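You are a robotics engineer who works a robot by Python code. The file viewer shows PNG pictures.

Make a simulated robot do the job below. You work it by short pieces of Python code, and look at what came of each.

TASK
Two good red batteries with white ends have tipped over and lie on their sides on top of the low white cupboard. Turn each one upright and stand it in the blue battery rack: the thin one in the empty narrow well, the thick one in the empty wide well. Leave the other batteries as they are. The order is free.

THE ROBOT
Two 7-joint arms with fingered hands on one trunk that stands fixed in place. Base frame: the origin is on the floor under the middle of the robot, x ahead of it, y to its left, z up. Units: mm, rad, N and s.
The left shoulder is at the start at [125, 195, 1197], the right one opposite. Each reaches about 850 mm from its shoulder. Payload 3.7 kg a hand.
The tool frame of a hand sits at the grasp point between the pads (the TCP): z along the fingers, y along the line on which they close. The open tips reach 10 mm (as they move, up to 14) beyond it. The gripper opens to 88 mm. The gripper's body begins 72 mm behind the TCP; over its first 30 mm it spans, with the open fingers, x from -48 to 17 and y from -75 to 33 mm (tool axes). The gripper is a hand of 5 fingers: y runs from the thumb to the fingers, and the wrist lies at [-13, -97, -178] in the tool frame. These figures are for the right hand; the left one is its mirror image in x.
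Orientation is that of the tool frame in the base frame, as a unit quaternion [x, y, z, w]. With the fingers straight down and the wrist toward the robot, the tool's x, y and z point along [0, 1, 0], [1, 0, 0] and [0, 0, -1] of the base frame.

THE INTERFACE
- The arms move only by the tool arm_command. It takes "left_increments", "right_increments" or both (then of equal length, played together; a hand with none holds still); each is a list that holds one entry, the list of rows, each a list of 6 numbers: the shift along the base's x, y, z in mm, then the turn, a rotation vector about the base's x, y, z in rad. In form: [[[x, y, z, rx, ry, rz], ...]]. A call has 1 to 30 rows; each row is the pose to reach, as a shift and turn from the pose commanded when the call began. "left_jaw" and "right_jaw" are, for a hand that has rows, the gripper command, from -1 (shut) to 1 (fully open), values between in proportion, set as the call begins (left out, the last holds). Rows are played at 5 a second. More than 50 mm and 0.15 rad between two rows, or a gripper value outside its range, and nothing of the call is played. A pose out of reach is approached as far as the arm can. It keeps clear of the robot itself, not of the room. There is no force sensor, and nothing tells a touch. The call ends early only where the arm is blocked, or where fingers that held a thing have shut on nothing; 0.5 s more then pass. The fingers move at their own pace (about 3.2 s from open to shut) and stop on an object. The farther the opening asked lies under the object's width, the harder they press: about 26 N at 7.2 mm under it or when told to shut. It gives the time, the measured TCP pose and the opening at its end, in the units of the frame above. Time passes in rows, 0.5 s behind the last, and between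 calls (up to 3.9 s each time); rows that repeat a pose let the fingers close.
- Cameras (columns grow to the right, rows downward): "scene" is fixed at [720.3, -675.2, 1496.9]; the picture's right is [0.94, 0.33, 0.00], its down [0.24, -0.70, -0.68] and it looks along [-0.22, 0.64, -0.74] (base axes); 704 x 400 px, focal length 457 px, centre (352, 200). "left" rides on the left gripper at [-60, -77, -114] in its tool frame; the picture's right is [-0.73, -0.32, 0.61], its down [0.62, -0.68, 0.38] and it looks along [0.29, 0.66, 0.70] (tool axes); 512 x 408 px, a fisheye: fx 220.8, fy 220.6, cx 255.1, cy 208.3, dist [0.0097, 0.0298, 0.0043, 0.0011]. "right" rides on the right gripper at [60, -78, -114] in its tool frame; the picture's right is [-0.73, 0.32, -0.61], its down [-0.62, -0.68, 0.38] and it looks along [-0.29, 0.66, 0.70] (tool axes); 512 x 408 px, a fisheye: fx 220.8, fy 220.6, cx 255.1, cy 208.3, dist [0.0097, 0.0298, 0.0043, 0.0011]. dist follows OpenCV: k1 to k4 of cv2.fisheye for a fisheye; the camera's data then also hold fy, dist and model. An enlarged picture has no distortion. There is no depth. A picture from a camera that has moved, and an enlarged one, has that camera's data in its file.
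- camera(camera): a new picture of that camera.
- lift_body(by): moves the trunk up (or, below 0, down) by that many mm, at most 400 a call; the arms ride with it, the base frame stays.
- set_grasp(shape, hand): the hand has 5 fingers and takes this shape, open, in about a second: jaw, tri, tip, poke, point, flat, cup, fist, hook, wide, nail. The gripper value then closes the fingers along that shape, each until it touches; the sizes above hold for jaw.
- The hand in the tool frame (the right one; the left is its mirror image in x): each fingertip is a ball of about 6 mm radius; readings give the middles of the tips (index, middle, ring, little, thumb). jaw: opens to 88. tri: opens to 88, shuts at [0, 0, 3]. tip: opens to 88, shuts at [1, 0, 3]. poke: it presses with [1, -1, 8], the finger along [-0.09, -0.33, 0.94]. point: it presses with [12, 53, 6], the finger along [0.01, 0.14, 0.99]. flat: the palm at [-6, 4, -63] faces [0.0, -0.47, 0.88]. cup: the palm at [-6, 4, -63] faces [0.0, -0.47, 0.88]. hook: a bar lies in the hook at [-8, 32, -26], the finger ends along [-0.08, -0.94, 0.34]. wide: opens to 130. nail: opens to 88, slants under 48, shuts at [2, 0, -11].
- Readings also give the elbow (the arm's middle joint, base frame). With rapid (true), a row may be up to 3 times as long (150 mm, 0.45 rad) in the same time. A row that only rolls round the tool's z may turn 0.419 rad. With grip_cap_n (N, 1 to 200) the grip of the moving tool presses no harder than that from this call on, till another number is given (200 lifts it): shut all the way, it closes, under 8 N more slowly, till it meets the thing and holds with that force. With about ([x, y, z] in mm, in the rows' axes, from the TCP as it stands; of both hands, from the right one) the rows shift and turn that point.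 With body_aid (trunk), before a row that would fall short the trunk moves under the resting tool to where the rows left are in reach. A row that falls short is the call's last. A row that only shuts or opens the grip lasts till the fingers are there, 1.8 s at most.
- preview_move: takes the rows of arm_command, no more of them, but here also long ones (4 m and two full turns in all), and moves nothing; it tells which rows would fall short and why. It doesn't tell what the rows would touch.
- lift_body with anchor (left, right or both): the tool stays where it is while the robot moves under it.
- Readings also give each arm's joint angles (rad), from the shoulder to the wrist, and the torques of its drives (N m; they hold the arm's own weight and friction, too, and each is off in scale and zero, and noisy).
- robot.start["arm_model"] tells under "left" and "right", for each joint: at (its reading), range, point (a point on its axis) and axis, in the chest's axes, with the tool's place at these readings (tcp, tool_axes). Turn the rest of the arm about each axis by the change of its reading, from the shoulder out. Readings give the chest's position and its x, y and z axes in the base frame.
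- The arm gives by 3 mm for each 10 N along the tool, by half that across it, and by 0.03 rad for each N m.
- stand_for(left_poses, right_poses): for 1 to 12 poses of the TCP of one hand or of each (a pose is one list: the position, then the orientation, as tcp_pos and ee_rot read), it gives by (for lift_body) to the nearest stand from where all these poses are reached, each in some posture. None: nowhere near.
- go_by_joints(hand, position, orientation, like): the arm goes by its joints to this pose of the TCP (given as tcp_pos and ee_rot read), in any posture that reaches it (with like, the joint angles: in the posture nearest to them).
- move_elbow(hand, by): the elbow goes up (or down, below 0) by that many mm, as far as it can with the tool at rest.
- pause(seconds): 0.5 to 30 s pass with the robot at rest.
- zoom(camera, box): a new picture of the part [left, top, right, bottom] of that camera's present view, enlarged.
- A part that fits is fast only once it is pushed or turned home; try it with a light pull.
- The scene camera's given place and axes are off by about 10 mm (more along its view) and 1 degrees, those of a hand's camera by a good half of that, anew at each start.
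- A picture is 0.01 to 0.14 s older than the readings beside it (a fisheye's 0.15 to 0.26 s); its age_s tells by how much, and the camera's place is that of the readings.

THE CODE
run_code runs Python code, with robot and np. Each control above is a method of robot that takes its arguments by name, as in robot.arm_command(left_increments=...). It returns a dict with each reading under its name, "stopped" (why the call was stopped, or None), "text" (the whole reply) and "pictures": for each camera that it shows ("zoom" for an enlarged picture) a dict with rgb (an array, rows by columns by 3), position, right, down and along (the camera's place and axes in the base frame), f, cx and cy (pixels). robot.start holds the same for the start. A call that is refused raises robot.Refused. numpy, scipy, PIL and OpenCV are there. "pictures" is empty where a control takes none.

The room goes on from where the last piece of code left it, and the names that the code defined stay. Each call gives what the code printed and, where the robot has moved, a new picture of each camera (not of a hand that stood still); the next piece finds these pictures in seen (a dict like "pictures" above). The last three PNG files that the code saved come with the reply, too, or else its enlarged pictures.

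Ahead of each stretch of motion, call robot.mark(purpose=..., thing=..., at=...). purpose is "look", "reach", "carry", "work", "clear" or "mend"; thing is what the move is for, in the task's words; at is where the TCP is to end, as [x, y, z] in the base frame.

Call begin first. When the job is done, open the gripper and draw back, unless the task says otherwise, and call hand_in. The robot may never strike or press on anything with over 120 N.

Request:
begin()

```text
The code runs in /workdir/runs/start0.
t: 0.0
left_tcp_pos: [594.7, 63.6, 1090.0]
left_ee_rot: [0.708, 0.707, 0.0, 0.0]
left_finger_gap: 87.7
left_shape: jaw
left_fingertips: [[-4.7, 48.9, 1.1], [9.6, 50.2, 2.9], [22.9, 49.8, 0.6], [35.4, 47.8, -15.4], [-0.2, -49.5, 1.0]]
left_joint angles: [1.344, 0.38, -0.756, 1.998, 0.637, -2.007, 0.944]
left_joint torques: [15.7, -0.32, 4.94, 1.58, -0.18, 0.24, 0.27]
left_elbow: [416.3, 299.1, 1070.3]
right_tcp_pos: [370.5, -393.7, 1039.6]
right_ee_rot: [0.708, 0.706, -0.001, 0.0]
right_finger_gap: 87.5
right_shape: jaw
right_fingertips: [[5.3, 49.6, 2.4], [-8.5, 50.2, 3.3], [-23.2, 49.6, 0.2], [-35.8, 48.5, -16.2], [-0.4, -50.4, 0.9]]
right_joint angles: [0.557, 2.513, -0.901, 2.503, 0.923, -0.101, 1.178]
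right_joint torques: [2.64, 9.67, 4.02, -1.78, 0.06, 0.2, 0.02]
right_elbow: [62.2, -407.7, 1447.1]
trunk travel left (down, up): [-217.0, 198.0]
chest position: [106.2, -0.4, 1202.6]
chest axes: [[0.968, 0.0, -0.2511], [0.0, 1.0, 0.0], [0.2511, 0.0, 0.968]]
at 0 s; pictures: scene, right, left
```

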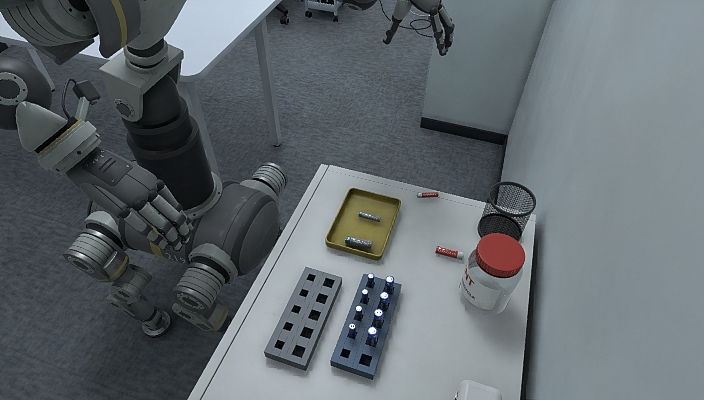

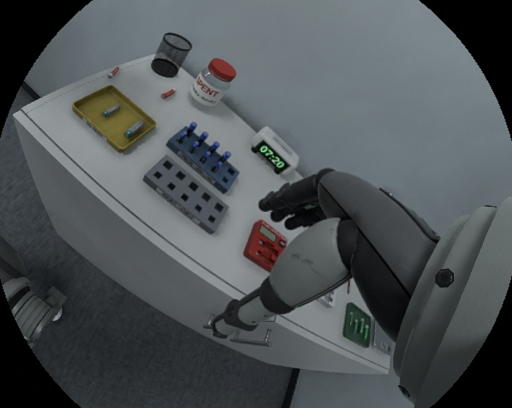

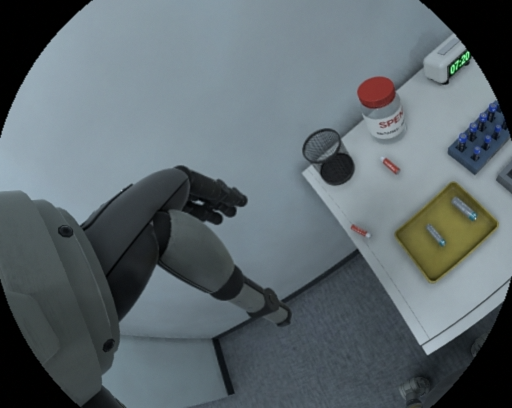

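```python
from PIL import Image
import cv2, json
S=robot.start
print(S.keys())
print(S['arm_model'])
for k,p in S['pictures'].items(): print(k,{a:b for a,b in p.items() if a!='rgb'})
Z={}
for n,box in dict(rack=[310,260,430,390],bat=[400,170,500,280],thin=[408,180,448,210]).items():
    r=robot.zoom(camera='scene',box=box); Z[n]=r['pictures']['zoom']; print(n,{a:b for a,b in Z[n].items() if a!='rgb'},Z[n]['rgb'].shape)
```

```text
dict_keys(['stopped', 'text', 't', 'left_tcp_pos', 'left_ee_rot', 'left_finger_gap', 'left_shape', 'left_fingertips', 'left_joint angles', 'left_joint torques', 'left_elbow', 'right_tcp_pos', 'right_ee_rot', 'right_finger_gap', 'right_shape', 'right_fingertips', 'right_joint angles', 'right_joint torques', 'right_elbow', 'trunk travel left (down, up)', 'chest position', 'chest axes', 'pictures', 'arm_model'])
{'left': {'at': [1.34373, 0.38066, -0.7566, 1.9984, 0.63687, -2.00713, 0.94387], 'range': [[-1.15192, 2.96706], [-0.40143, 2.56563], [-2.56563, 2.56563], [0.03491, 2.51327], [-2.86234, 2.86234], [-2.00713, 2.00713], [-3.00197, 3.00197]], 'point': [[20.0, 125.0, 0.0], [20.0, 195.0, 0.0], [110.3, 232.1, -20.9], [333.4, 299.5, -50.0], [363.2, 229.6, 19.1], [363.2, 76.3, 161.0], [406.3, 76.3, 126.8]], 'axis': [[0.0, -1.0, 0.0], [0.2251, 0.0, 0.9743], [-0.9046, -0.3715, 0.209], [0.1087, -0.6752, -0.7296], [0.0001, 0.734, -0.6792], [-0.5037, -0.5867, -0.6341], [-0.783, -0.0001, 0.622]], 'slides': [False, False, False, False, False, False, False], 'tcp': [501.6, 63.7, 13.2], 'tool_axes': [[-0.0002, 1.0, 0.0], [0.968, 0.0001, 0.251], [0.251, 0.0, -0.968]]}, 'right': {'at': [0.55641, 2.5138, -0.90059, 2.50228, 0.9238, -0.10053, 1.17792], 'range': [[-1.15192, 2.96706], [-0.40143, 2.56563], [-2.56563, 2.56563], [0.03491, 2.51327], [-2.86234, 2.86234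], [-2.00713, 2.00713], [-3.00197, 3.00197]], 'point': [[20.0, -125.0, 0.0], [20.0, -195.0, 0.0], [-22.7, -253.7, 68.6], [-99.2, -409.5, 226.8], [-9.3, -426.2, 179.7], [158.4, -406.7, 56.7], [201.4, -406.7, 22.4]], 'axis': [[0.0, -1.0, 0.0], [-0.8491, 0.0, -0.5282], [-0.4275, -0.5874, 0.6872], [0.4728, 0.5026, 0.7238], [0.8028, 0.093, -0.589], [0.5749, -0.3828, 0.7232], [0.7828, 0.0002, -0.6222]], 'slides': [False, False, False, False, False, False, False], 'tcp': [296.7, -394.1, -91.2], 'tool_axes': [[-0.0002, 1.0, 0.0], [0.9681, 0.0002, 0.2507], [0.2507, 0.0001, -0.9681]]}}
scene {'position': array([ 720.3, -675.2, 1496.9]), 'right': array([0.9439, 0.3303, 0.    ]), 'down': array([ 0.2437, -0.6964, -0.675 ]), 'along': array([-0.223 ,  0.6371, -0.7378]), 'f': 457.0, 'cx': 352.0, 'cy': 200.0, 'age_s': 0.03}
right {'position': array([ 292.7, -334.9, 1151.7]), 'right': array([ 0.3229, -0.7254,  0.6079]), 'down': array([-0.6809, -0.6242, -0.3832]), 'along': array([ 0.6574, -0.2902, -0.6954]), 'f': 220.8, 'cx': 255.1, 'cy': 208.3, 'fy': 220.6, 'dist': array([0.0097, 0.0298, 0.0043, 0.0011]), 'model': 'fisheye', 'age_s': 0.18}
left {'position': array([ 515.5,    4.2, 1201.9]), 'right': array([-0.3216, -0.7267, -0.6071]), 'down': array([-0.6835,  0.6218, -0.3823]), 'along': array([ 0.6554,  0.292 , -0.6966]), 'f': 220.8, 'cx': 255.1, 'cy': 208.3, 'fy': 220.6, 'dist': array([0.0097, 0.0298, 0.0043, 0.0011]), 'model': 'fisheye', 'age_s': 0.25}
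rack {'position': array([ 720.3, -675.2, 1496.9]), 'right': array([0.9439, 0.3303, 0.    ]), 'down': array([ 0.2437, -0.6964, -0.675 ]), 'along': array([-0.223 ,  0.6371, -0.7378]), 'f': 1406.1, 'cx': 296.6, 'cy': -184.6, 'age_s': 0.03} (400, 704, 3)
bat {'position': array([ 720.3, -675.2, 1496.9]), 'right': array([0.9439, 0.3303, 0.    ]), 'down': array([ 0.2437, -0.6964, -0.675 ]), 'along': array([-0.223 ,  0.6371, -0.7378]), 'f': 1661.7, 'cx': -4.4, 'cy': 109.1, 'age_s': 0.03} (400, 704, 3)
thin {'position': array([ 720.3, -675.2, 1496.9]), 'right': array([0.9439, 0.3303, 0.    ]), 'down': array([ 0.2437, -0.6964, -0.675 ]), 'along': array([-0.223 ,  0.6371, -0.7378]), 'f': 6092.9, 'cx': -661.3, 'cy': 266.7, 'age_s': 0.03} (400, 704, 3)
at 0 s; pictures: 002_zoom.png, 003_zoom.png, 004_zoom.png
```

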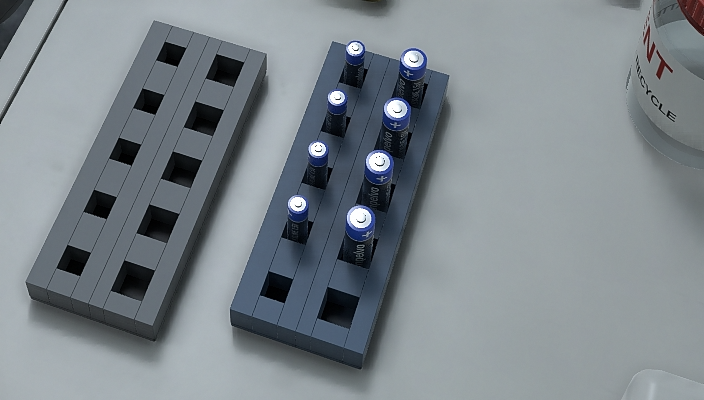

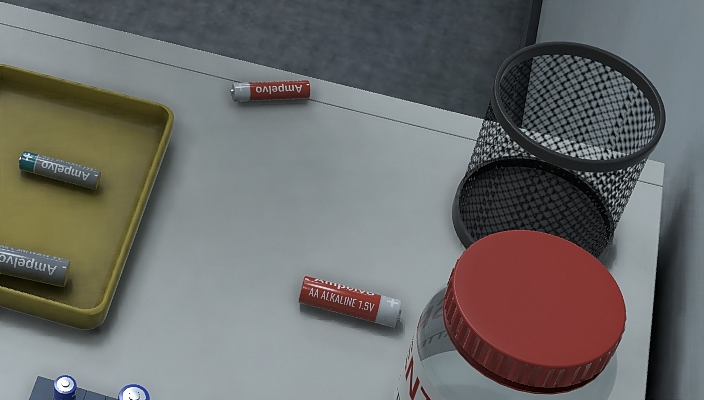

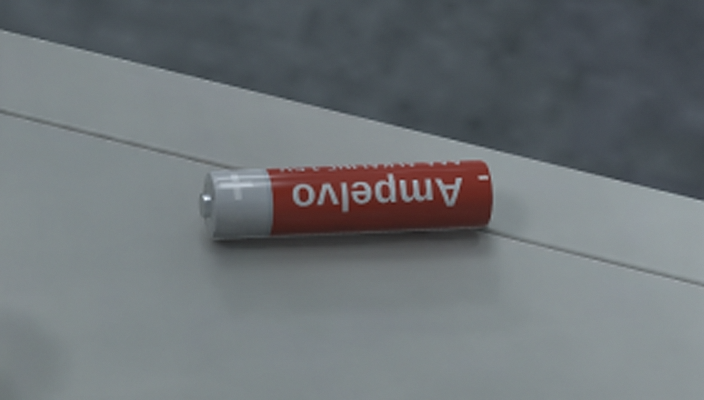

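```python
def zoom(cam,box,name):
    r=robot.zoom(camera=cam,box=[int(v) for v in box]); Z[name]=r['pictures']['zoom']; return Z[name]
def info(p): print({a:b for a,b in p.items() if a!='rgb'},p['rgb'].shape)
info(zoom('left',[325,140,445,250],'Lbat'))
info(zoom('right',[150,110,250,200],'Rrack'))
info(zoom('right',[90,45,190,125],'Rbat'))
```

```text
{'position': array([ 515.5,    4.2, 1201.9]), 'right': array([-0.3216, -0.7267, -0.6071]), 'down': array([-0.6835,  0.6218, -0.3823]), 'along': array([ 0.6554,  0.292 , -0.6966]), 'f': 616.8, 'cx': -202.3, 'cy': 307.6, 'age_s': 0.25} (512, 512, 3)
{'position': array([ 292.7, -334.9, 1151.7]), 'right': array([ 0.3229, -0.7254,  0.6079]), 'down': array([-0.6809, -0.6242, -0.3832]), 'along': array([ 0.6574, -0.2902, -0.6954]), 'f': 972.0, 'cx': 534.4, 'cy': 524.4, 'age_s': 0.18} (512, 512, 3)
{'position': array([ 292.7, -334.9, 1151.7]), 'right': array([ 0.3229, -0.7254,  0.6079]), 'down': array([-0.6809, -0.6242, -0.3832]), 'along': array([ 0.6574, -0.2902, -0.6954]), 'f': 637.6, 'cx': 714.8, 'cy': 739.5, 'age_s': 0.18} (512, 512, 3)
at 0 s; pictures: 005_zoom.png, 006_zoom.png, 007_zoom.png
```

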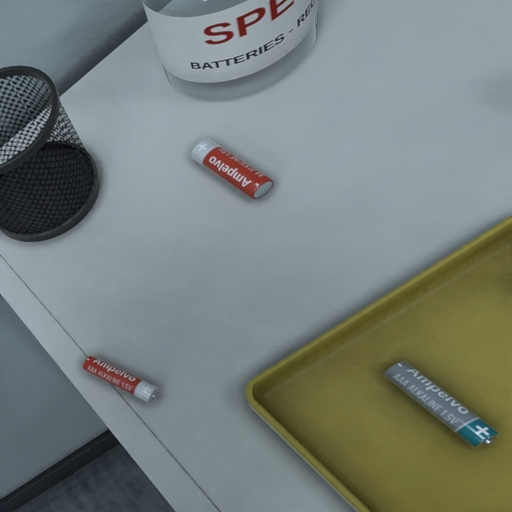

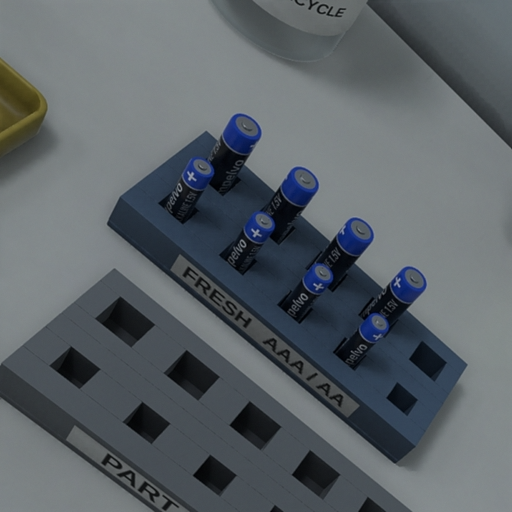

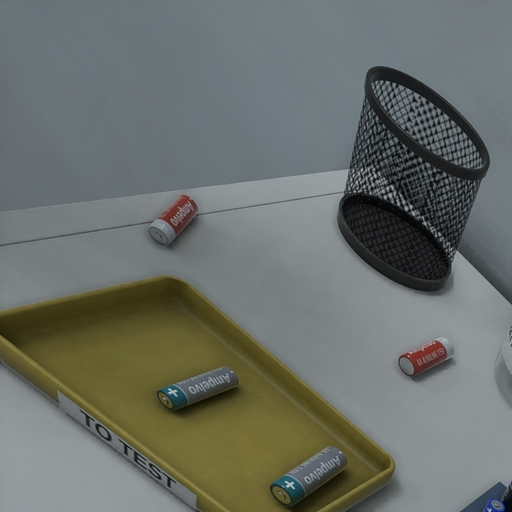

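```python
from scipy.spatial.transform import Rotation as Rot
np.set_printoptions(precision=3,suppress=True,linewidth=160)
def ray(p,u,v):
    if p.get('model')=='fisheye':
        K=np.array([[p['f'],0,p['cx']],[0,p['fy'],p['cy']],[0,0,1]])
        x,y=cv2.fisheye.undistortPoints(np.array([[[u,v]]],float),K,np.array(p['dist'],float))[0,0]
    else: x,y=(u-p['cx'])/p['f'],(v-p['cy'])/p['f']
    d=x*np.array(p['right'])+y*np.array(p['down'])+np.array(p['along'])
    return np.array(p['position'],float),d/np.linalg.norm(d)
def tri(rs):
    A=np.zeros((3,3));b=np.zeros(3)
    for o,d in rs:
        M=np.eye(3)-np.outer(d,d);A+=M;b+=M@o
    X=np.linalg.solve(A,b)
    return X,[round(float(np.linalg.norm(np.cross(X-o,d))),1) for o,d in rs]
def onz(p,u,v,z):
    o,d=ray(p,u,v);return o+d*(z-o[2])/d[2]
def proj(p,X):
    X=np.atleast_2d(X)-np.array(p['position'])
    c=np.stack([X@np.array(p['right']),X@np.array(p['down']),X@np.array(p['along'])],1)
    if p.get('model')=='fisheye':
        r=np.hypot(c[:,0],c[:,1]);th=np.arctan2(r,c[:,2]);k=p['dist']
        td=th*(1+k[0]*th**2+k[1]*th**4+k[2]*th**6+k[3]*th**8)
        return np.stack([p['cx']+p['f']*td*c[:,0]/r,p['cy']+p['fy']*td*c[:,1]/r],1)
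    return np.stack([p['cx']+p['f']*c[:,0]/c[:,2],p['cy']+p['f']*c[:,1]/c[:,2]],1)
obs={
'thin+':[('thin',207,205),('Lbat',153,395),('Rbat',158,235)],
'thin-':[('thin',488,193),('Lbat',87,364),('Rbat',190,203)],
'thick+':[('bat',399,313),('Lbat',199,150),('Rbat',447,346)],
'thick-':[('bat',303,290),('Lbat',263,190),('Rbat',406,365)],
'wellN':[('rack',276,287),('Rrack',402,398)],
'wellW':[('rack',339,307),('Rrack',428,360)],
'c1':[('rack',230,308),('Rrack',415,446)],
'c2':[('rack',364,354),('Rrack',467,365)],
'c3':[('rack',333,41),('Rrack',120,197)],
'c4':[('rack',450,74),('Rrack',207,131)],
'n1':[('rack',298,203),('Rrack',378,322)],
'w1':[('rack',361,216),('Rrack',414,277)],
'n4':[('rack',355,46),('Rrack',203,166)],
'w4':[('rack',414,57),('Rrack',247,125)],
}
for k,v in obs.items(): print(k,*tri([ray(Z[a],u,w) for a,u,w in v]))
```

```text
thin+ [641.969 -13.64  800.888] [8.8, 9.9, 2.3]
thin- [681.769   3.264 800.791] [7.6, 8.6, 2.8]
thick+ [ 757.635 -135.768  800.462] [7.1, 8.3, 2.2]
thick- [ 708.388 -137.106  800.295] [7.5, 8.5, 1.3]
wellN [ 612.602 -389.36   816.414] [4.6, 4.6]
wellW [ 645.303 -388.871  815.484] [4.0, 4.0]
c1 [ 594.835 -407.056  816.204] [4.6, 4.6]
c2 [ 663.919 -406.772  813.715] [3.7, 3.7]
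c3 [ 592.957 -244.752  818.998] [2.3, 2.3]
c4 [ 661.328 -243.64   817.321] [1.6, 1.6]
n1 [ 612.062 -356.715  844.168] [3.7, 3.7]
w1 [ 644.579 -356.176  849.925] [3.2, 3.2]
n4 [ 610.526 -261.924  847.103] [2.0, 2.0]
w4 [ 643.297 -261.04   851.447] [1.9, 1.9]
at 0 s; pictures: none, as the robot has not moved
```

```python
zoom('scene',[0,70,230,270],'Rhand')
zoom('scene',[340,0,480,70],'Lhand')
zoom('scene',[420,170,560,325],'jar')
```

```text
at 0 s; pictures: 008_zoom.png, 009_zoom.png, 010_zoom.png
```

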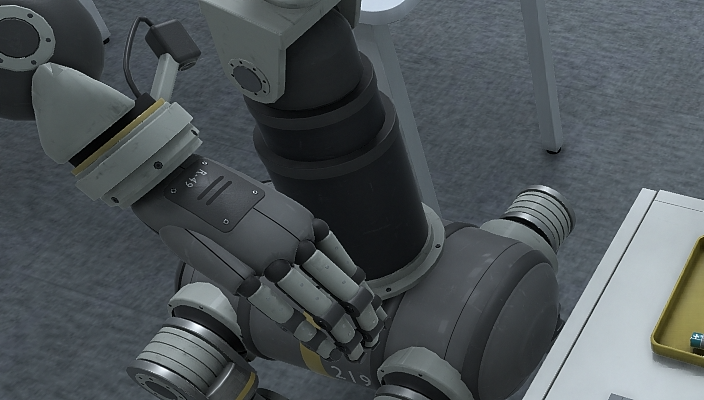

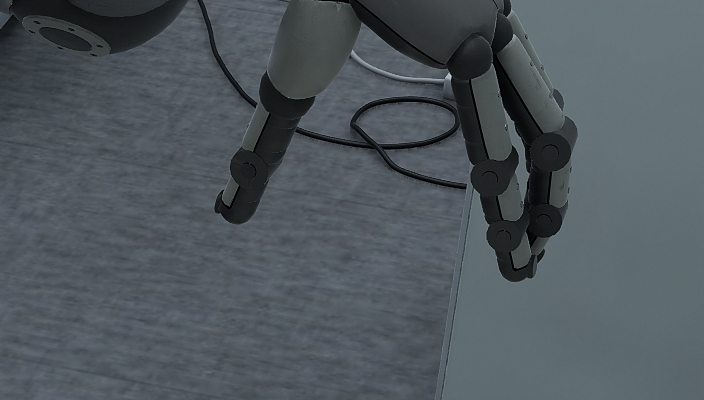

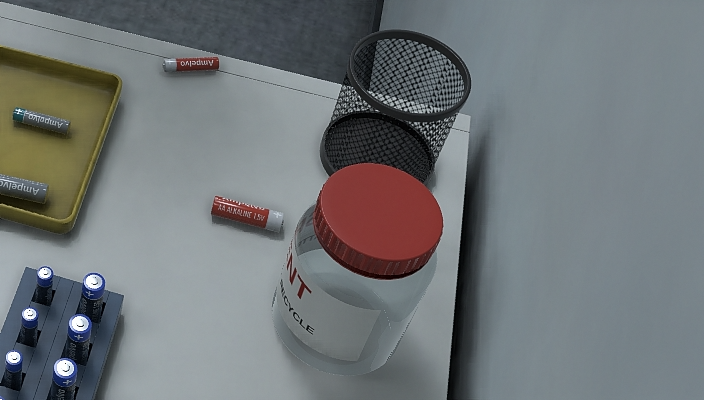

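```python
zoom('left',[295,70,425,200],'Ljar')
zoom('right',[140,110,340,340],'Rmid')
zoom('left',[425,85,511,200],'Lrack')
```

```text
at 0 s; pictures: 011_zoom.png, 012_zoom.png, 013_zoom.png
```

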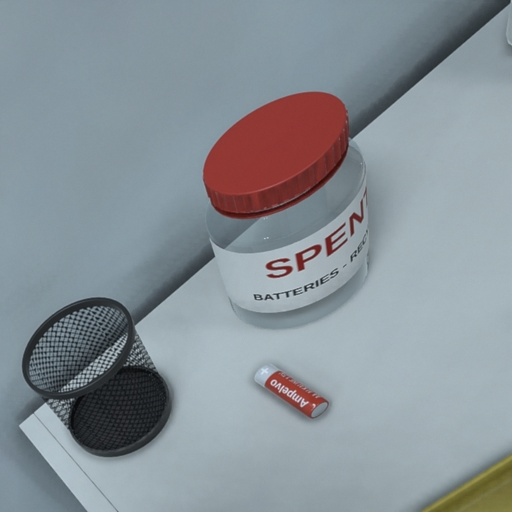

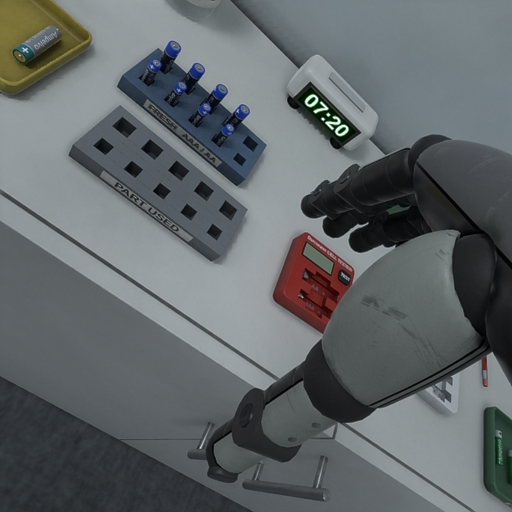

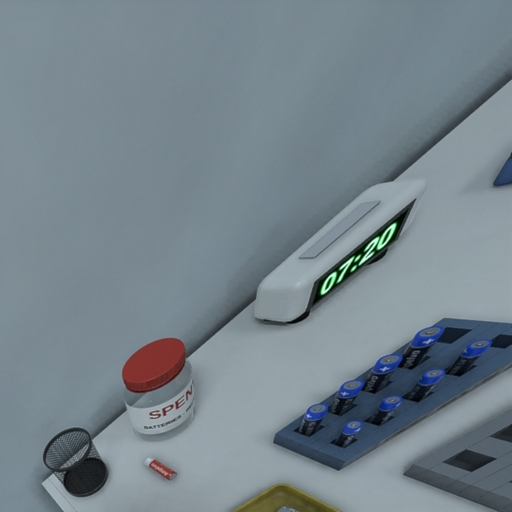

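```python
from scipy.optimize import least_squares
for k,p in S['pictures'].items(): Z[k+'0']=p
def camof(p):
    if np.linalg.norm(np.array(p['position'])-[720.3,-675.2,1496.9])<1: return 'scene'
    return p['cam']
for k,p in Z.items():
    if abs(p['position'][0]-515.5)<.5:p['cam']='left'
    if abs(p['position'][0]-292.7)<.5:p['cam']='right'
def zoom(cam,box,name):
    r=robot.zoom(camera=cam,box=[int(v) for v in box]); Z[name]=r['pictures']['zoom'];Z[name]['cam']=cam; return Z[name]
def corr(p,c):
    R=np.stack([p['right'],p['down'],p['along']],1); q=dict(p)
    q['position']=np.array(p['position'])+R@c[:3]
    R2=R@Rot.from_rotvec(c[3:6]).as_matrix()
    q['right'],q['down'],q['along']=R2.T
    return q
obs['n1'].append(('Lrack',481,344));obs['w1'].append(('Lrack',431,331));obs['n4'].append(('Lrack',354,425));obs['w4'].append(('Lrack',317,410))
obs['c3'].append(('Lrack',344,461));obs['c4'].append(('Lrack',276,433));obs['wellW'].append(('Lrack',451,335))
obs['tc1']=[('scene0',322,164),('left0',421,345),('right0',20,109)]
obs['tc2']=[('jar',470,117),('Ljar',19,426)]
obs['lid']=[('jar',381,211),('Ljar',275,143),('right0',224,66.5)]
obs['cuptop']=[('jar',409,75),('Ljar',79,347),('Rbat',425,120)]
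obs['cupbot']=[('jar',379,155),('Ljar',120,409),('Rbat',395,238)]
names=list(obs)
cams=['scene','left','right']
def res(x):
    C={c:x[6*i:6*i+6] for i,c in enumerate(cams)};P=dict(zip(names,x[18:].reshape(-1,3)))
    r=[]
    for c in cams:
        s=1 if c=='scene' else .55
        r+=list(C[c][:3]/(6*s))+list(C[c][3:]/(.01*s))
    for k in names:
        for a,u,v in obs[k]:
            o,d=ray(corr(Z[a],C[camof(Z[a])]),u,v)
            sg=0.7 if (not a.endswith('0') and k not in('lid','cuptop','cupbot')) else 2.5
            r+=list(np.cross(P[k]-o,d)/sg)
    zs=[P[k][2] for k in['c1','c2','c3','c4','wellN','wellW']];r+=list((zs-np.mean(zs))/.3)
    zs=[P['thin+'][2]-5.25,P['thin-'][2]-5.25,P['thick+'][2]-7.2,P['thick-'][2]-7.2,P['tc1'][2],P['tc2'][2]];r+=list((zs-np.mean(zs))/.3)
    r+=[(P['n1'][2]-P['n4'][2])/.3,(P['w1'][2]-P['w4'][2])/.3]
    return np.array(r)
x0=np.r_[np.zeros(18),np.concatenate([tri([ray(Z[a],u,w) for a,u,w in obs[k]])[0] for k in names])]
so=least_squares(res,x0,x_scale='jac');print(so.cost)
C={c:so.x[6*i:6*i+6] for i,c in enumerate(cams)};P=dict(zip(names,so.x[18:].reshape(-1,3)))
print(C)
for k in names:print(k,P[k])
cz=lambda a:corr(Z[a],C[camof(Z[a])])
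zt=P['tc1'][2]
print('lid r',onz(cz('jar'),319,205,P['lid'][2]),onz(cz('jar'),443,217,P['lid'][2]))
print('jar base',[onz(cz('jar'),u,v,zt+3) for u,v in[(273,310),(340,374),(400,340)]],[onz(cz('Ljar'),u,v,zt+3) for u,v in[(236,314),(280,328),(365,278)]])
print('cup r',onz(cz('jar'),348,68,P['cuptop'][2]),onz(cz('jar'),471,83,P['cuptop'][2]))
print('tray',[onz(cz('scene0'),u,v,zt+15) for u,v in[(351,187),(402,199),(383,259),(325,244)]])
print('grey',[onz(cz('rack'),u,v,zt+22) for u,v in[(155,20),(267,53),(154,326),(26,281)]])
print('clock',[onz(cz('Rmid'),u,v,zt) for u,v in[(288,103),(340,150)]],tri([ray(cz('Rmid'),316,57),ray(cz('scene0'),500,390)]))
print('tester',[onz(cz('Rmid'),u,v,zt+20) for u,v in[(302,232),(354,265),(280,292),(324,330)]])
```

```text
29.280276556324438
{'scene': array([ 2.809,  7.598,  4.929,  0.001,  0.02 , -0.005]), 'left': array([-0.545,  0.361, -2.101, -0.003, -0.008,  0.005]), 'right': array([ 0.477, -0.893, -0.522,  0.001,  0.003,  0.   ])}
thin+ [654.69   -5.781 789.203]
thin- [695.677  11.577 789.159]
thick+ [ 771.751 -132.056  791.186]
thick- [ 721.345 -133.319  791.133]
wellN [ 628.476 -387.993  805.943]
wellW [ 661.019 -387.9    806.006]
c1 [ 610.207 -406.045  805.923]
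c2 [ 679.62  -406.154  805.849]
c3 [ 610.571 -238.535  805.764]
c4 [ 679.468 -238.461  805.874]
n1 [ 628.147 -354.972  834.586]
w1 [ 661.161 -354.788  840.819]
n4 [ 628.07  -256.496  834.585]
w4 [ 660.783 -255.984  840.671]
tc1 [438.535  22.867 783.968]
tc2 [896.555  26.991 783.865]
lid [ 817.4   -198.777  914.258]
cuptop [827.76  -44.633 881.67 ]
cupbot [829.323 -44.893 791.636]
lid r [ 782.124 -207.527  914.258] [ 854.123 -191.468  914.258]
jar base [array([ 778.055, -204.006,  786.968]), array([ 828.241, -237.788,  786.968]), array([ 863.312, -198.694,  786.968])] [array([ 832.643, -158.654,  786.968]), array([ 796.098, -166.478,  786.968]), array([ 784.992, -222.648,  786.968])]
cup r [787.508 -53.03  881.67 ] [871.314 -38.297 881.67 ]
tray [array([518.609, -38.917, 798.968]), array([628.463, -36.013, 798.968]), array([ 633.163, -193.184,  798.968]), array([ 520.763, -196.664,  798.968])]
grey [array([ 508.835, -259.589,  805.968]), array([ 577.582, -259.195,  805.968]), array([ 577.966, -426.744,  805.968]), array([ 508.327, -426.545,  805.968])]
clock [array([ 806.923, -403.54 ,  783.968]), array([ 812.986, -515.593,  783.968])] (array([ 853.02 , -387.139,  846.577]), [2.4, 2.4])
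tester [array([ 606.464, -501.875,  803.968]), array([ 621.426, -590.739,  803.968]), array([ 518.619, -506.269,  803.968]), array([ 514.302, -576.096,  803.968])]
at 0 s; pictures: none, as the robot has not moved
```

```python
AM=S['arm_model']
st=S
def chest(s=None):
    s=s or st
    return np.array(s['chest position']),np.array(s['chest axes']).T
def fk(hand,q,ch=None,pts=False):
    m=AM[hand];R=np.eye(3);t=np.zeros(3);J=[]
    for i in range(7):
        p=np.array(m['point'][i]);a=np.array(m['axis'][i])
        J.append((R@p+t,R@a))
        Ri=cv2.Rodrigues(a/np.linalg.norm(a)*(q[i]-m['at'][i]))[0]
        t=t+R@(p-Ri@p);R=R@Ri
    cp,cR=ch or chest()
    pos=cp+cR@(R@np.array(m['tcp'])+t);Rt=cR@R@np.array(m['tool_axes']).T
    if pts:return pos,Rt,[(cp+cR@a,cR@b) for a,b in J]
    return pos,Rt
def rv(R):return Rot.from_matrix(R).as_rotvec()
def RV(v):return Rot.from_rotvec(v).as_matrix()
def ik(hand,pos,R,q0,ch=None,n=60,null=0.15):
    rg=np.array(AM[hand]['range']);q=np.array(q0,float);mid=rg.mean(1);hw=(rg[:,1]-rg[:,0])/2
    for it in range(n):
        p,Rt,J=fk(hand,q,ch,True)
        e=np.r_[(pos-p)/300,rv(R@Rt.T)]
        Jm=np.stack([np.r_[np.cross(a,p-o)/300,a] for o,a in J],1)
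        Ji=Jm.T@np.linalg.inv(Jm@Jm.T+1e-3*np.eye(6))
        g=-((q-mid)/hw)**5*(null if it<n-5 else 0)
        dq=Ji@e+(np.eye(7)-Ji@Jm)@g
        q=np.clip(q+dq*min(1,.3/np.abs(dq).max()),rg[:,0],rg[:,1])
    p,Rt,J=fk(hand,q,ch,True)
    return q,np.linalg.norm(pos-p)+300*np.linalg.norm(rv(R@Rt.T)),np.min(np.minimum(q-rg[:,0],rg[:,1]-q)),J[3][0]
def frame(y,z):
    y=np.array(y,float);z=np.array(z,float);z/=np.linalg.norm(z);y-=z*(y@z);y/=np.linalg.norm(y)
    return np.stack([np.cross(y,z),y,z],1)
def quat(R):return [float(v) for v in Rot.from_matrix(R).as_quat()]
def pose(hand,s=None):
    s=s or st
    return np.array(s[hand+'_tcp_pos'],float),Rot.from_quat(s[hand+'_ee_rot']).as_matrix()
d2r=np.pi/180
def pickR(hand,hd,th):
    h=np.array([np.cos(hd*d2r),np.sin(hd*d2r),0]);l=np.array([-h[1],h[0],0])
    return frame(l if hand=='right' else -l,h*np.sin(th*d2r)-np.array([0,0,np.cos(th*d2r)]))
def placeR(hd,th):
    h=np.array([np.cos(hd*d2r),np.sin(hd*d2r),0]);l=np.array([-h[1],h[0],0])
    return frame(-l,h*np.cos(th*d2r)-np.array([0,0,np.sin(th*d2r)]))
tests=[('left',[731,-133,794],pickR('left',1,35)),('left',[731,-133,794],pickR('left',1,25)),('right',[752,-133,794],pickR('right',1,0)),('right',[752,-133,794],pickR('right',1,-25)),('right',[760,-133,794],pickR('right',1,30)),
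('right',[664,-2,793],pickR('right',23,35)),('right',[661,-388,830],placeR(90,90)),('right',[661,-388,830],placeR(90,60)),('right',[628,-388,826],placeR(90,35)),('right',[628,-388,826],placeR(50,35))]
for h,p,R in tests:
    q,e,m,el=ik(h,np.array(p,float),R,S[h+'_joint angles'],n=150)
    r=robot.stand_for(**{h+'_poses':[list(map(float,p))+quat(R)]})
    print(h,p,q,round(e,1),round(m,2),el,r['text'])
```

```text
left [731, -133, 794] [ 1.252 -0.035 -1.267  0.77   1.135 -0.523 -1.102] 0.0 0.37 [ 409.153  154.166 1025.563] by: -100.0
left [731, -133, 794] [ 1.308 -0.144 -1.174  0.523  1.367 -0.676 -1.319] 0.0 0.26 [ 414.126  119.412 1046.83 ] by: -200.0
right [752, -133, 794] [-1.152  2.566  0.734  0.55  -0.008  1.045  1.279] 450.5 0.0 [ 415.283 -359.886 1223.358] by: -100.0
right [752, -133, 794] [-1.152  2.566  0.547  0.035  0.594  2.007  1.596] 676.6 0.0 [ 413.424 -363.646 1219.66 ] by: None
right [760, -133, 794] [ 1.126  0.342 -0.754  0.83   1.416 -0.928 -1.771] 0.0 0.74 [ 385.062 -287.598 1008.309] by: -100.0
right [664, -2, 793] [ 1.027  0.374 -0.966  1.235  1.457 -0.9   -1.782] 0.0 0.78 [ 360.397 -294.144  981.323] by: -100.0
right [661, -388, 830] [ 0.804  0.915 -0.593  1.445  0.842 -0.937  0.3  ] 0.0 1.07 [ 259.817 -448.979 1026.31 ] by: -100.0
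right [661, -388, 830] [-1.152  2.355  0.255  1.142  0.897  0.549  1.758] 4.1 0.0 [ 367.505 -425.618 1208.564] by: -100.0
right [628, -388, 826] [-1.152  2.371  0.12   0.98   1.205  1.108  1.83 ] 169.5 0.0 [ 368.398 -424.706 1207.945] by: -100.0
right [628, -388, 826] [ 0.319  1.026 -0.393  1.555  0.722 -0.206  1.483] 0.0 0.96 [ 165.076 -474.082 1017.486] by: 0.0
at 0 s; pictures: scene
```

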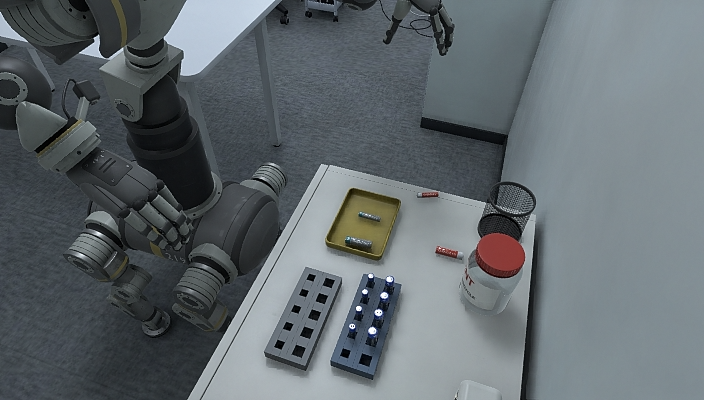

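```python
def show(r,keys=('tcp_pos','ee_rot','finger_gap','fingertips','joint angles','elbow'),hands=('left','right')):
    global st
    st=r
    print('t',r['t'],'stopped',r['stopped'],'chest',r['chest position'],r['chest axes'][0])
    for h in hands:
        print(h,{k:r[h+'_'+k] for k in keys})
robot.mark(purpose='reach',thing='thick red battery',at=[731,-133,792])
r=robot.lift_body(by=-120)
r=robot.set_grasp(shape='tip',hand='left')
r=robot.set_grasp(shape='tip',hand='right')
show(r);print(r['text'])
```

```text
t 3.7 stopped None chest [199.8, -0.8, 1094.1] [0.8242, 0.0, -0.5663]
left {'tcp_pos': [594.6, 64.9, 982.1], 'ee_rot': [0.707, 0.708, 0.001, 0.0], 'finger_gap': 85.8, 'fingertips': [[-0.2, 47.6, 1.4], [7.1, -2.9, -39.6], [20.6, -5.6, -47.6], [30.5, -6.8, -51.5], [-0.2, -49.5, 1.0]], 'joint angles': [1.908, 0.565, -1.007, 2.309, 0.963, -2.014, 1.382], 'elbow': [505.1, 352.4, 1020.7]}
right {'tcp_pos': [392.8, -393.7, 856.1], 'ee_rot': [0.697, 0.698, -0.116, -0.117], 'finger_gap': 86.0, 'fingertips': [[0.5, 47.9, 2.2], [-8.5, -2.9, -38.3], [-21.7, -6.4, -44.2], [-31.2, -8.7, -47.5], [-0.4, -50.4, 0.9]], 'joint angles': [0.585, 2.524, -0.92, 2.512, 0.887, -0.091, 1.203], 'elbow': [238.8, -409.5, 1338.6]}
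t: 3.7
left_tcp_pos: [594.6, 64.9, 982.1]
left_ee_rot: [0.707, 0.708, 0.001, 0.0]
left_finger_gap: 85.8
left_shape: tip
left_fingertips: [[-0.2, 47.6, 1.4], [7.1, -2.9, -39.6], [20.6, -5.6, -47.6], [30.5, -6.8, -51.5], [-0.2, -49.5, 1.0]]
left_joint angles: [1.908, 0.565, -1.007, 2.309, 0.963, -2.014, 1.382]
left_joint torques: [13.23, 0.48, 5.4, -0.07, -0.27, 0.07, 0.26]
left_elbow: [505.1, 352.4, 1020.7]
right_tcp_pos: [392.8, -393.7, 856.1]
right_ee_rot: [0.697, 0.698, -0.116, -0.117]
right_finger_gap: 86.0
right_shape: tip
right_fingertips: [[0.5, 47.9, 2.2], [-8.5, -2.9, -38.3], [-21.7, -6.4, -44.2], [-31.2, -8.7, -47.5], [-0.4, -50.4, 0.9]]
right_joint angles: [0.585, 2.524, -0.92, 2.512, 0.887, -0.091, 1.203]
right_joint torques: [4.91, 9.92, 2.38, -1.06, 0.1, 0.09, 0.02]
right_elbow: [238.8, -409.5, 1338.6]
trunk travel left (down, up): [-110.0, 306.0]
chest position: [199.8, -0.8, 1094.1]
chest axes: [[0.8242, 0.0, -0.5663], [0.0, 1.0, 0.0], [0.5663, 0.0, 0.8242]]
at 4 s; pictures: scene, right, left
```

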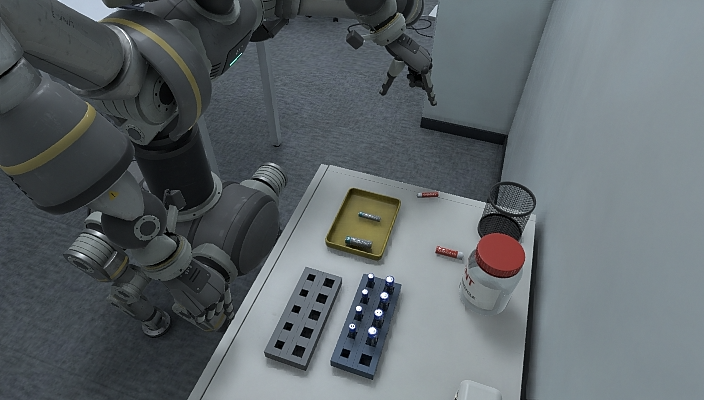

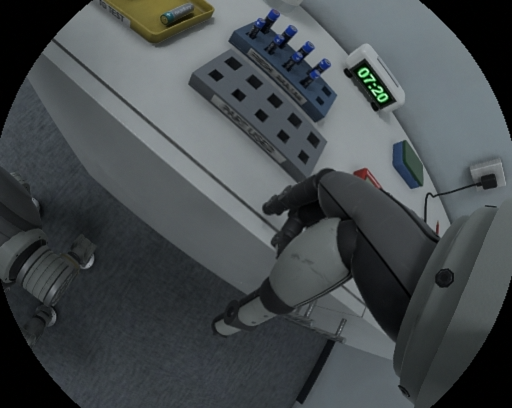

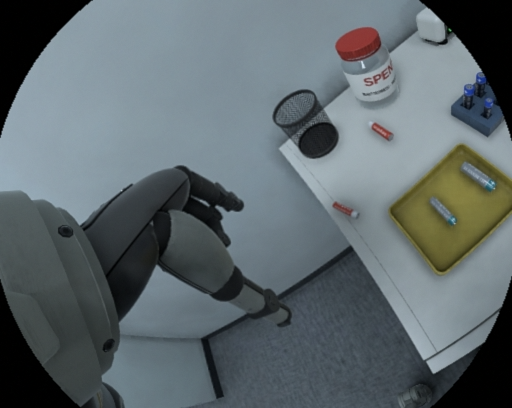

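```python
ST={'0':S,'1':st}
for k,p in seen.items(): Z[k+'_1']=dict(p,cam=k)
zoom('left',[320,110,440,230],'Lbat1')
zoom('left',[362,112,402,152],'Lthick1')
zoom('left',[326,190,366,230],'Lthin1')
zoom('scene',[335,0,455,115],'Lhand1')
zoom('right',[220,5,345,130],'Rrack1')
zoom('left',[150,160,320,335],'Lfing1')
```

```text
at 4 s; pictures: 032_zoom.png, 033_zoom.png, 034_zoom.png
```

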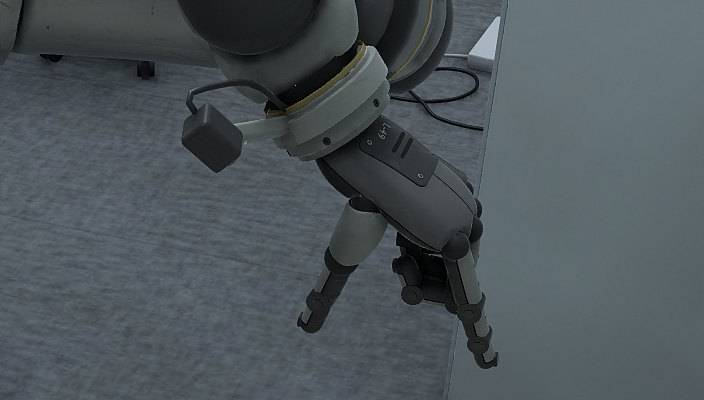

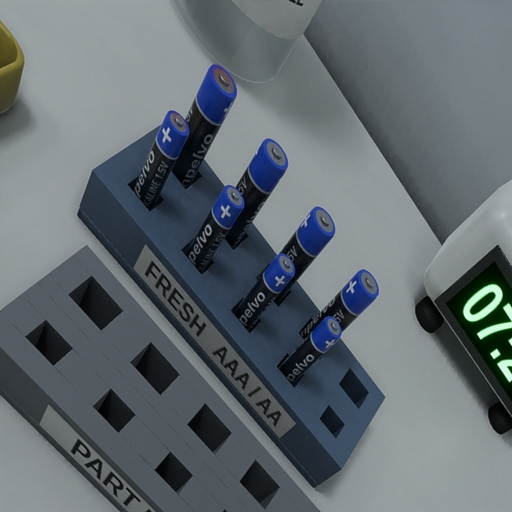

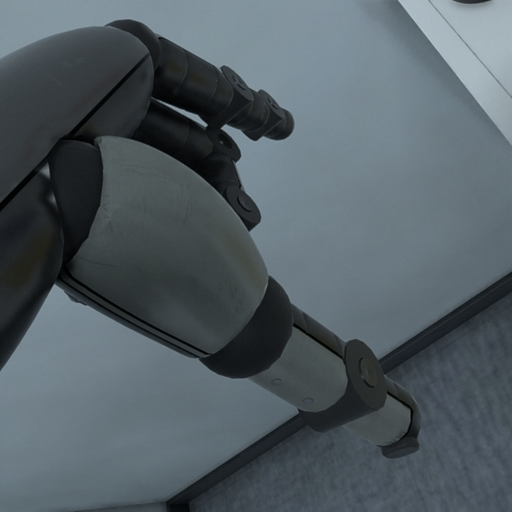

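```python
from scipy.spatial.transform import Slerp
CMD={h:pose(h) for h in('left','right')}
def bez(pts,s):
    pts=[np.array(p,float) for p in pts]
    while len(pts)>1: pts=[a*(1-s)+b*s for a,b in zip(pts,pts[1:])]
    return pts[0]
def ease(t): return .35*t+.65*(3*t*t-2*t**3)
def plan(hand,p1,R1=None,via=(),n=None,v=38,w=.125,rspan=(0,1),start=None):
    p0,R0=start or CMD[hand];R1=R0 if R1 is None else R1
    dr=rv(R1@R0.T)
    for k in ([n] if n else range(2,31)):
        ss=[ease((i+1)/k) for i in range(k)]
        rows=np.array([np.r_[bez([p0,*via,p1],s)-p0,dr*np.clip((s-rspan[0])/(rspan[1]-rspan[0]),0,1)] for s in ss])
        d=np.diff(np.vstack([np.zeros(6),rows]),axis=0)
        if np.linalg.norm(d[:,:3],axis=1).max()<=v and np.linalg.norm(d[:,3:],axis=1).max()<=w:break
    return rows
def sim(hand,rows,q=None,start=None,every=3):
    p0,R0=start or CMD[hand];q=st[hand+'_joint angles'] if q is None else q
    for i,r in enumerate(rows):
        q,e,m,el=ik(hand,p0+r[:3],RV(r[3:])@R0,q,n=12,null=.03)
        if i%every==0 or i==len(rows)-1:print(i,p0+r[:3],q,round(e,1),round(m,2),el.round())
    return q
def jaw(g):return float(np.clip(g/44-1,-1,1))
def play(left=None,right=None,lg=None,rg=None,**kw):
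    a=dict(kw)
    if left is not None:a['left_increments']=[np.array(left).tolist()]
    if right is not None:a['right_increments']=[np.array(right).tolist()]
    if lg is not None:a['left_jaw']=jaw(lg)
    if rg is not None:a['right_jaw']=jaw(rg)
    r=robot.arm_command(**a)
    hs=[h for h,x in(('left',left),('right',right)) if x is not None]
    show(r,hands=hs)
    for h,x in(('left',left),('right',right)):
        if x is None:continue
        x=np.array(x);p0,R0=CMD[h];CMD[h]=(p0+x[-1,:3],RV(x[-1,3:])@R0)
        p,R=pose(h);print(h,'err',p-CMD[h][0],rv(R@CMD[h][1].T),'torques',r[h+'_joint torques'])
    if r['stopped']:print(r['text'])
    return r
def prev(**k):print(robot.preview_move(**{h+'_increments':[np.array(x).tolist()] for h,x in k.items()})['text'])
RL=pickR('left',1.5,35)
rows=plan('left',[722,-133,845],RL,via=[[700,-110,940]],rspan=(0,.9))
print(len(rows));sim('left',rows);prev(left=rows)
```

```text
20
0 [599.241  57.205 980.204] [ 1.95   0.575 -1.067  2.295  0.968 -1.954  1.369] 0.0 0.05 [ 506.  353. 1032.]
3 [622.027  19.644 969.512] [ 2.043  0.53  -1.236  2.212  0.912 -1.766  1.237] 0.0 0.24 [ 516.  338. 1054.]
6 [651.238 -27.822 951.424] [ 2.076  0.452 -1.362  2.092  0.823 -1.545  0.992] 0.0 0.42 [ 528.  313. 1059.]
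9 [679.15  -72.025 926.775] [ 2.067  0.382 -1.45   1.958  0.764 -1.295  0.676] 0.0 0.56 [ 535.  291. 1053.]
12 [ 700.761 -104.751  898.13 ] [ 2.046  0.336 -1.519  1.827  0.777 -1.046  0.32 ] 0.0 0.69 [ 538.  275. 1043.]
15 [ 714.367 -123.794  870.142] [ 2.033  0.307 -1.58   1.715  0.866 -0.844 -0.041] 0.0 0.71 [ 539.  266. 1037.]
18 [ 720.982 -131.903  849.194] [ 1.99   0.281 -1.585  1.652  0.875 -0.793 -0.152] 0.0 0.68 [ 539.  258. 1023.]
19 [ 722. -133.  845.] [ 1.976  0.276 -1.579  1.642  0.867 -0.792 -0.161] 0.0 0.68 [ 538.  256. 1018.]
every row is in reach
left fingertips at the last pose, as now bent (base frame): [[724.0, -182.0, 843.0], [705.0, -132.0, 881.0], [712.0, -129.0, 895.0], [717.0, -127.0, 905.0], [721.0, -84.0, 844.0]]
at 4 s; pictures: scene
```

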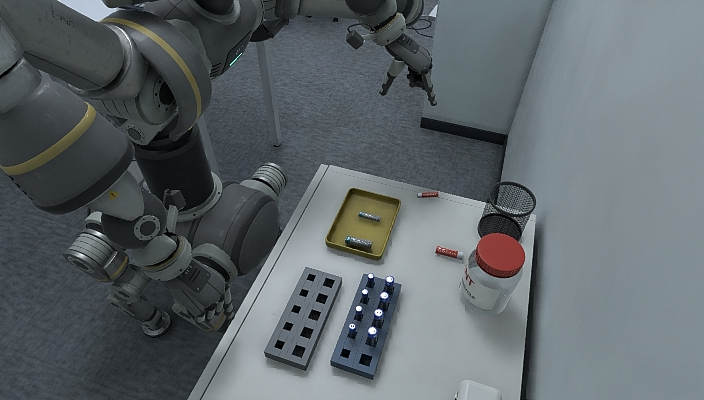

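```python
def spheres(hand,g=14):
    s=np.array([[0,g,2,7],[3,g+5,-14,9],[6,g+14,-32,10],[8,26,-50,10],[10,22,-66,11],[0,-g,2,7],[0,-g-5,-18,10],[0,-g-13,-45,15],[0,-25,-75,18],
    [-9,18,-28,11],[-22,16,-33,11],[-35,10,-40,11],[-9,0,-33,9],[-22,-3,-38,9],[-32,-5,-44,9],[-38,10,-70,13],[-13,0,-80,20],[-13,25,-58,14],[-35,-20,-95,18],[5,-20,-95,18],[-13,-55,-122,40],[-13,-97,-178,50],[64,-86,-123,22]],float)
    if hand=='left':s[:,0]*=-1
    return s
def world(hand,p,R,g=14):
    s=spheres(hand,g);return np.c_[p+s[:,:3]@R.T,s[:,3]]
def clear(a,b):return np.linalg.norm(a[:,None,:3]-b[None,:,:3],axis=2)-a[:,None,3]-b[None,:,3]
def minrot(a,b):
    c=np.cross(a,b);n=np.linalg.norm(c)
    return np.eye(3) if n<1e-9 else RV(c/n*np.arctan2(n,np.dot(a,b)))
ang=lambda A,B:np.linalg.norm(rv(A@B.T))
out=[]
u0=np.array([1,.026,0]);u0/=np.linalg.norm(u0)
for thR in(45,60):
  RP=placeR(55,thR)
  for yaw in range(-90,1,15):
    for el in range(0,76,15):
      u=np.array([np.cos(el*d2r)*np.cos(yaw*d2r),np.cos(el*d2r)*np.sin(yaw*d2r),np.sin(el*d2r)])
      for a in range(-90,91,15):
        Rl=RV(u*a*d2r)@minrot(u0,u)@RL;A=world('left',-14*u,Rl)
        for b in range(-90,91,15):
          Rr=RV(u*b*d2r)@minrot([0,0,1],u)@RP;D=clear(A,world('right',14*u,Rr,22))
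          D2=D.copy();D2[np.ix_([0,5],[0,5])]=99
          if D2.min()>18:out.append((ang(Rl,RL)+.7*ang(Rr,RP)+.7*ang(Rr,CMD['right'][1]),thR,yaw,el,a,b,D2.min(),u,Rl,Rr))
out.sort(key=lambda o:o[0])
c=np.array([650,-200,980.])
k=0
for o in out[:400:4]:
    ql,e1,m1,el1=ik('left',c-14*o[7],o[8],[1.9,.3,-1.5,1.6,.8,-.8,-.1],n=30)
    qr,e2,m2,el2=ik('right',c+14*o[7],o[9],[1.0,1.2,-.8,2,.8,-.5,1.],n=30)
    if min(m1,m2)>.3:
        print(round(o[0],2),o[1:6],round(o[6]),'L',ql.round(1),round(m1,2),el1.round(),'R',qr.round(1),round(m2,2),el2.round(),'zL',o[8][:,2].round(2),'zR',o[9][:,2].round(2),'yR',o[9][:,1].round(2));k+=1
        if k>22:break
```

```text
1.92 (60, 0, 60, -15, 15) 20 L [ 1.6  0.2 -1.5  2.  -0.6 -0.8 -0. ] 0.53 [502. 237. 914.] R [ 2.   1.  -1.1  1.9  1.5 -1.6  1.4] 0.36 [ 418. -461. 1067.] zL [ 0.97 -0.2   0.1 ] zR [-0.28  0.47 -0.84] yR [ 0.81 -0.34 -0.47]
1.98 (60, 0, 60, 15, 30) 21 L [ 1.8 -0.  -1.6  1.9 -0.4 -1.5 -0.3] 0.36 [522. 150. 955.] R [ 2.   1.  -1.   1.8  1.7 -1.6  1.1] 0.44 [ 413. -464. 1055.] zL [0.97 0.22 0.1 ] zR [-0.4   0.5  -0.77] yR [ 0.86 -0.09 -0.5 ]
1.99 (60, -15, 60, 0, 15) 22 L [ 1.8  0.2 -1.6  2.  -0.4 -1.  -0.2] 0.51 [522. 223. 950.] R [ 1.9  1.  -1.   1.9  1.6 -1.6  1.4] 0.44 [ 403. -471. 1051.] zL [ 0.99 -0.12  0.09] zR [-0.25  0.58 -0.77] yR [ 0.81 -0.31 -0.5 ]
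2.03 (60, -15, 45, 15, 15) 21 L [ 2.   0.1 -1.6  2.   0.1 -1.4 -0.3] 0.45 [ 543.  182. 1016.] R [ 2.   1.  -1.1  1.7  1.8 -1.7  1.4] 0.35 [ 423. -457. 1062.] zL [ 0.99  0.05 -0.13] zR [-0.43  0.63 -0.64] yR [ 0.66 -0.27 -0.7 ]
2.04 (60, 0, 75, 15, 15) 20 L [ 1.6 -0.  -1.6  1.8 -0.7 -1.4 -0.3] 0.37 [503. 155. 915.] R [ 1.8  1.1 -0.9  2.1  1.3 -1.5  1.5] 0.41 [ 391. -477. 1042.] zL [0.91 0.23 0.35] zR [-0.06  0.47 -0.88] yR [ 0.91 -0.34 -0.24]
2.06 (60, -15, 75, 0, 15) 22 L [ 1.7  0.2 -1.6  1.9 -0.8 -1.  -0.2] 0.56 [506. 216. 918.] R [ 1.8  1.1 -0.8  2.1  1.3 -1.5  1.5] 0.41 [ 382. -482. 1035.] zL [ 0.94 -0.06  0.35] zR [-0.05  0.53 -0.85] yR [ 0.91 -0.33 -0.26]
2.07 (60, -15, 60, 15, 0) 20 L [ 1.8  0.  -1.6  1.9 -0.3 -1.4 -0.3] 0.44 [528. 177. 964.] R [ 2.   1.  -1.1  2.   1.5 -1.7  1.7] 0.32 [ 415. -464. 1068.] zL [0.99 0.09 0.12] zR [-0.15  0.53 -0.84] yR [ 0.7  -0.54 -0.47]
2.09 (60, -15, 75, -15, 15) 19 L [ 1.6  0.3 -1.5  1.9 -0.9 -0.6 -0. ] 0.61 [486. 250. 894.] R [ 1.8  1.1 -0.8  2.1  1.3 -1.5  1.5] 0.41 [ 382. -482. 1035.] zL [ 0.9  -0.27  0.34] zR [-0.05  0.53 -0.85] yR [ 0.91 -0.33 -0.26]
2.1 (60, -15, 75, 0, 0) 20 L [ 1.7  0.2 -1.6  1.9 -0.8 -1.  -0.2] 0.56 [506. 216. 918.] R [ 1.9  1.1 -0.9  2.2  1.2 -1.6  1.8] 0.35 [ 399. -473. 1047.] zL [ 0.94 -0.06  0.35] zR [ 0.06  0.47 -0.88] yR [ 0.79 -0.57 -0.24]
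2.12 (60, -30, 60, 0, 15) 20 L [ 1.8  0.2 -1.6  2.  -0.3 -0.9 -0.3] 0.49 [523. 247. 961.] R [ 1.8  1.1 -0.8  1.9  1.6 -1.5  1.5] 0.55 [ 382. -482. 1035.] zL [ 0.96 -0.25  0.11] zR [-0.19  0.68 -0.71] yR [ 0.83 -0.28 -0.49]
2.12 (60, -15, 75, 15, 0) 20 L [ 1.7  0.  -1.6  1.8 -0.7 -1.3 -0.3] 0.42 [508. 171. 922.] R [ 1.9  1.1 -0.9  2.2  1.2 -1.6  1.8] 0.35 [ 399. -473. 1047.] zL [0.92 0.15 0.37] zR [ 0.06  0.47 -0.88] yR [ 0.79 -0.57 -0.24]
2.13 (60, -30, 75, 0, 15) 22 L [ 1.7  0.2 -1.6  1.9 -0.7 -0.9 -0.2] 0.59 [507. 230. 923.] R [ 1.7  1.1 -0.8  2.1  1.3 -1.4  1.5] 0.39 [ 371. -487. 1028.] zL [ 0.92 -0.14  0.36] zR [-0.02  0.58 -0.81] yR [ 0.91 -0.33 -0.25]
2.15 (60, -15, 60, -30, 0) 19 L [ 1.5  0.3 -1.3  1.9 -0.5 -0.2 -0.1] 0.6 [476. 273. 889.] R [ 2.   1.  -1.1  2.   1.5 -1.7  1.7] 0.32 [ 415. -464. 1068.] zL [ 0.85 -0.52  0.11] zR [-0.15  0.53 -0.84] yR [ 0.7  -0.54 -0.47]
2.15 (60, 0, 75, -30, 0) 20 L [ 1.2  0.2 -1.   1.8 -1.3 -0.1  0.2] 0.58 [412. 227. 814.] R [ 1.9  1.  -1.   2.2  1.2 -1.7  1.8] 0.32 [ 408. -468. 1056.] zL [ 0.84 -0.4   0.37] zR [ 0.05  0.41 -0.91] yR [ 0.79 -0.57 -0.21]
2.15 (60, -30, 75, 15, 15) 21 L [ 1.7  0.1 -1.7  1.9 -0.7 -1.2 -0.3] 0.47 [512. 186. 928.] R [ 1.7  1.1 -0.8  2.1  1.3 -1.4  1.5] 0.39 [ 371. -487. 1028.] zL [0.92 0.07 0.39] zR [-0.02  0.58 -0.81] yR [ 0.91 -0.33 -0.25]
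2.17 (60, -15, 75, 15, 30) 22 L [ 1.7  0.  -1.6  1.8 -0.7 -1.3 -0.3] 0.42 [508. 171. 922.] R [ 1.7  1.1 -0.8  2.   1.5 -1.4  1.1] 0.5 [ 373. -486. 1031.] zL [0.92 0.15 0.37] zR [-0.17  0.56 -0.81] yR [ 0.96 -0.08 -0.25]
2.18 (45, 0, 75, 0, 15) 22 L [ 1.6  0.1 -1.6  1.9 -0.8 -1.1 -0.2] 0.51 [504. 201. 912.] R [ 1.6  1.2 -0.7  2.2  1.3 -1.3  1.6] 0.35 [ 353. -494. 1017.] zL [0.94 0.02 0.34] zR [ 0.05  0.66 -0.75] yR [ 0.91 -0.34 -0.24]
2.18 (45, -15, 45, 15, 15) 21 L [ 2.   0.1 -1.6  2.   0.1 -1.4 -0.3] 0.45 [ 543.  182. 1016.] R [ 1.8  1.1 -0.9  1.8  1.7 -1.5  1.6] 0.51 [ 390. -477. 1033.] zL [ 0.99  0.05 -0.13] zR [-0.26  0.8  -0.54] yR [ 0.66 -0.27 -0.7 ]
2.18 (60, -30, 60, 15, 0) 20 L [ 1.8  0.1 -1.6  2.  -0.3 -1.2 -0.4] 0.52 [531. 203. 972.] R [ 1.9  1.1 -0.9  2.   1.5 -1.6  1.8] 0.41 [ 397. -475. 1049.] zL [ 0.99 -0.05  0.16] zR [-0.09  0.63 -0.77] yR [ 0.7  -0.51 -0.5 ]
2.2 (45, 0, 75, -15, 15) 20 L [ 1.6  0.2 -1.5  1.9 -1.  -0.7  0. ] 0.62 [487. 238. 892.] R [ 1.6  1.2 -0.7  2.2  1.3 -1.3  1.6] 0.35 [ 353. -494. 1017.] zL [ 0.92 -0.2   0.35] zR [ 0.05  0.66 -0.75] yR [ 0.91 -0.34 -0.24]
2.2 (45, -15, 60, -15, 0) 21 L [ 1.7  0.3 -1.5  2.  -0.4 -0.7 -0.1] 0.52 [504. 260. 926.] R [ 1.8  1.1 -0.8  2.1  1.4 -1.5  1.9] 0.43 [ 383. -481. 1033.] zL [ 0.94 -0.33  0.09] zR [ 0.03  0.68 -0.73] yR [ 0.7  -0.54 -0.47]
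2.21 (60, -45, 75, 0, 15) 21 L [ 1.7  0.2 -1.6  1.9 -0.8 -0.8 -0.2] 0.59 [507. 242. 925.] R [ 1.6  1.2 -0.7  2.1  1.3 -1.3  1.5] 0.37 [ 358. -492. 1022.] zL [ 0.9  -0.21  0.38] zR [ 0.02  0.62 -0.78] yR [ 0.92 -0.32 -0.23]
2.22 (60, -30, 60, 30, 15) 20 L [ 1.9 -0.  -1.7  1.9 -0.3 -1.5 -0.5] 0.38 [531. 156. 978.] R [ 1.8  1.1 -0.8  1.9  1.6 -1.5  1.5] 0.55 [ 382. -482. 1035.] zL [0.96 0.15 0.23] zR [-0.19  0.68 -0.71] yR [ 0.83 -0.28 -0.49]
at 4 s; pictures: none, as the robot has not moved
```

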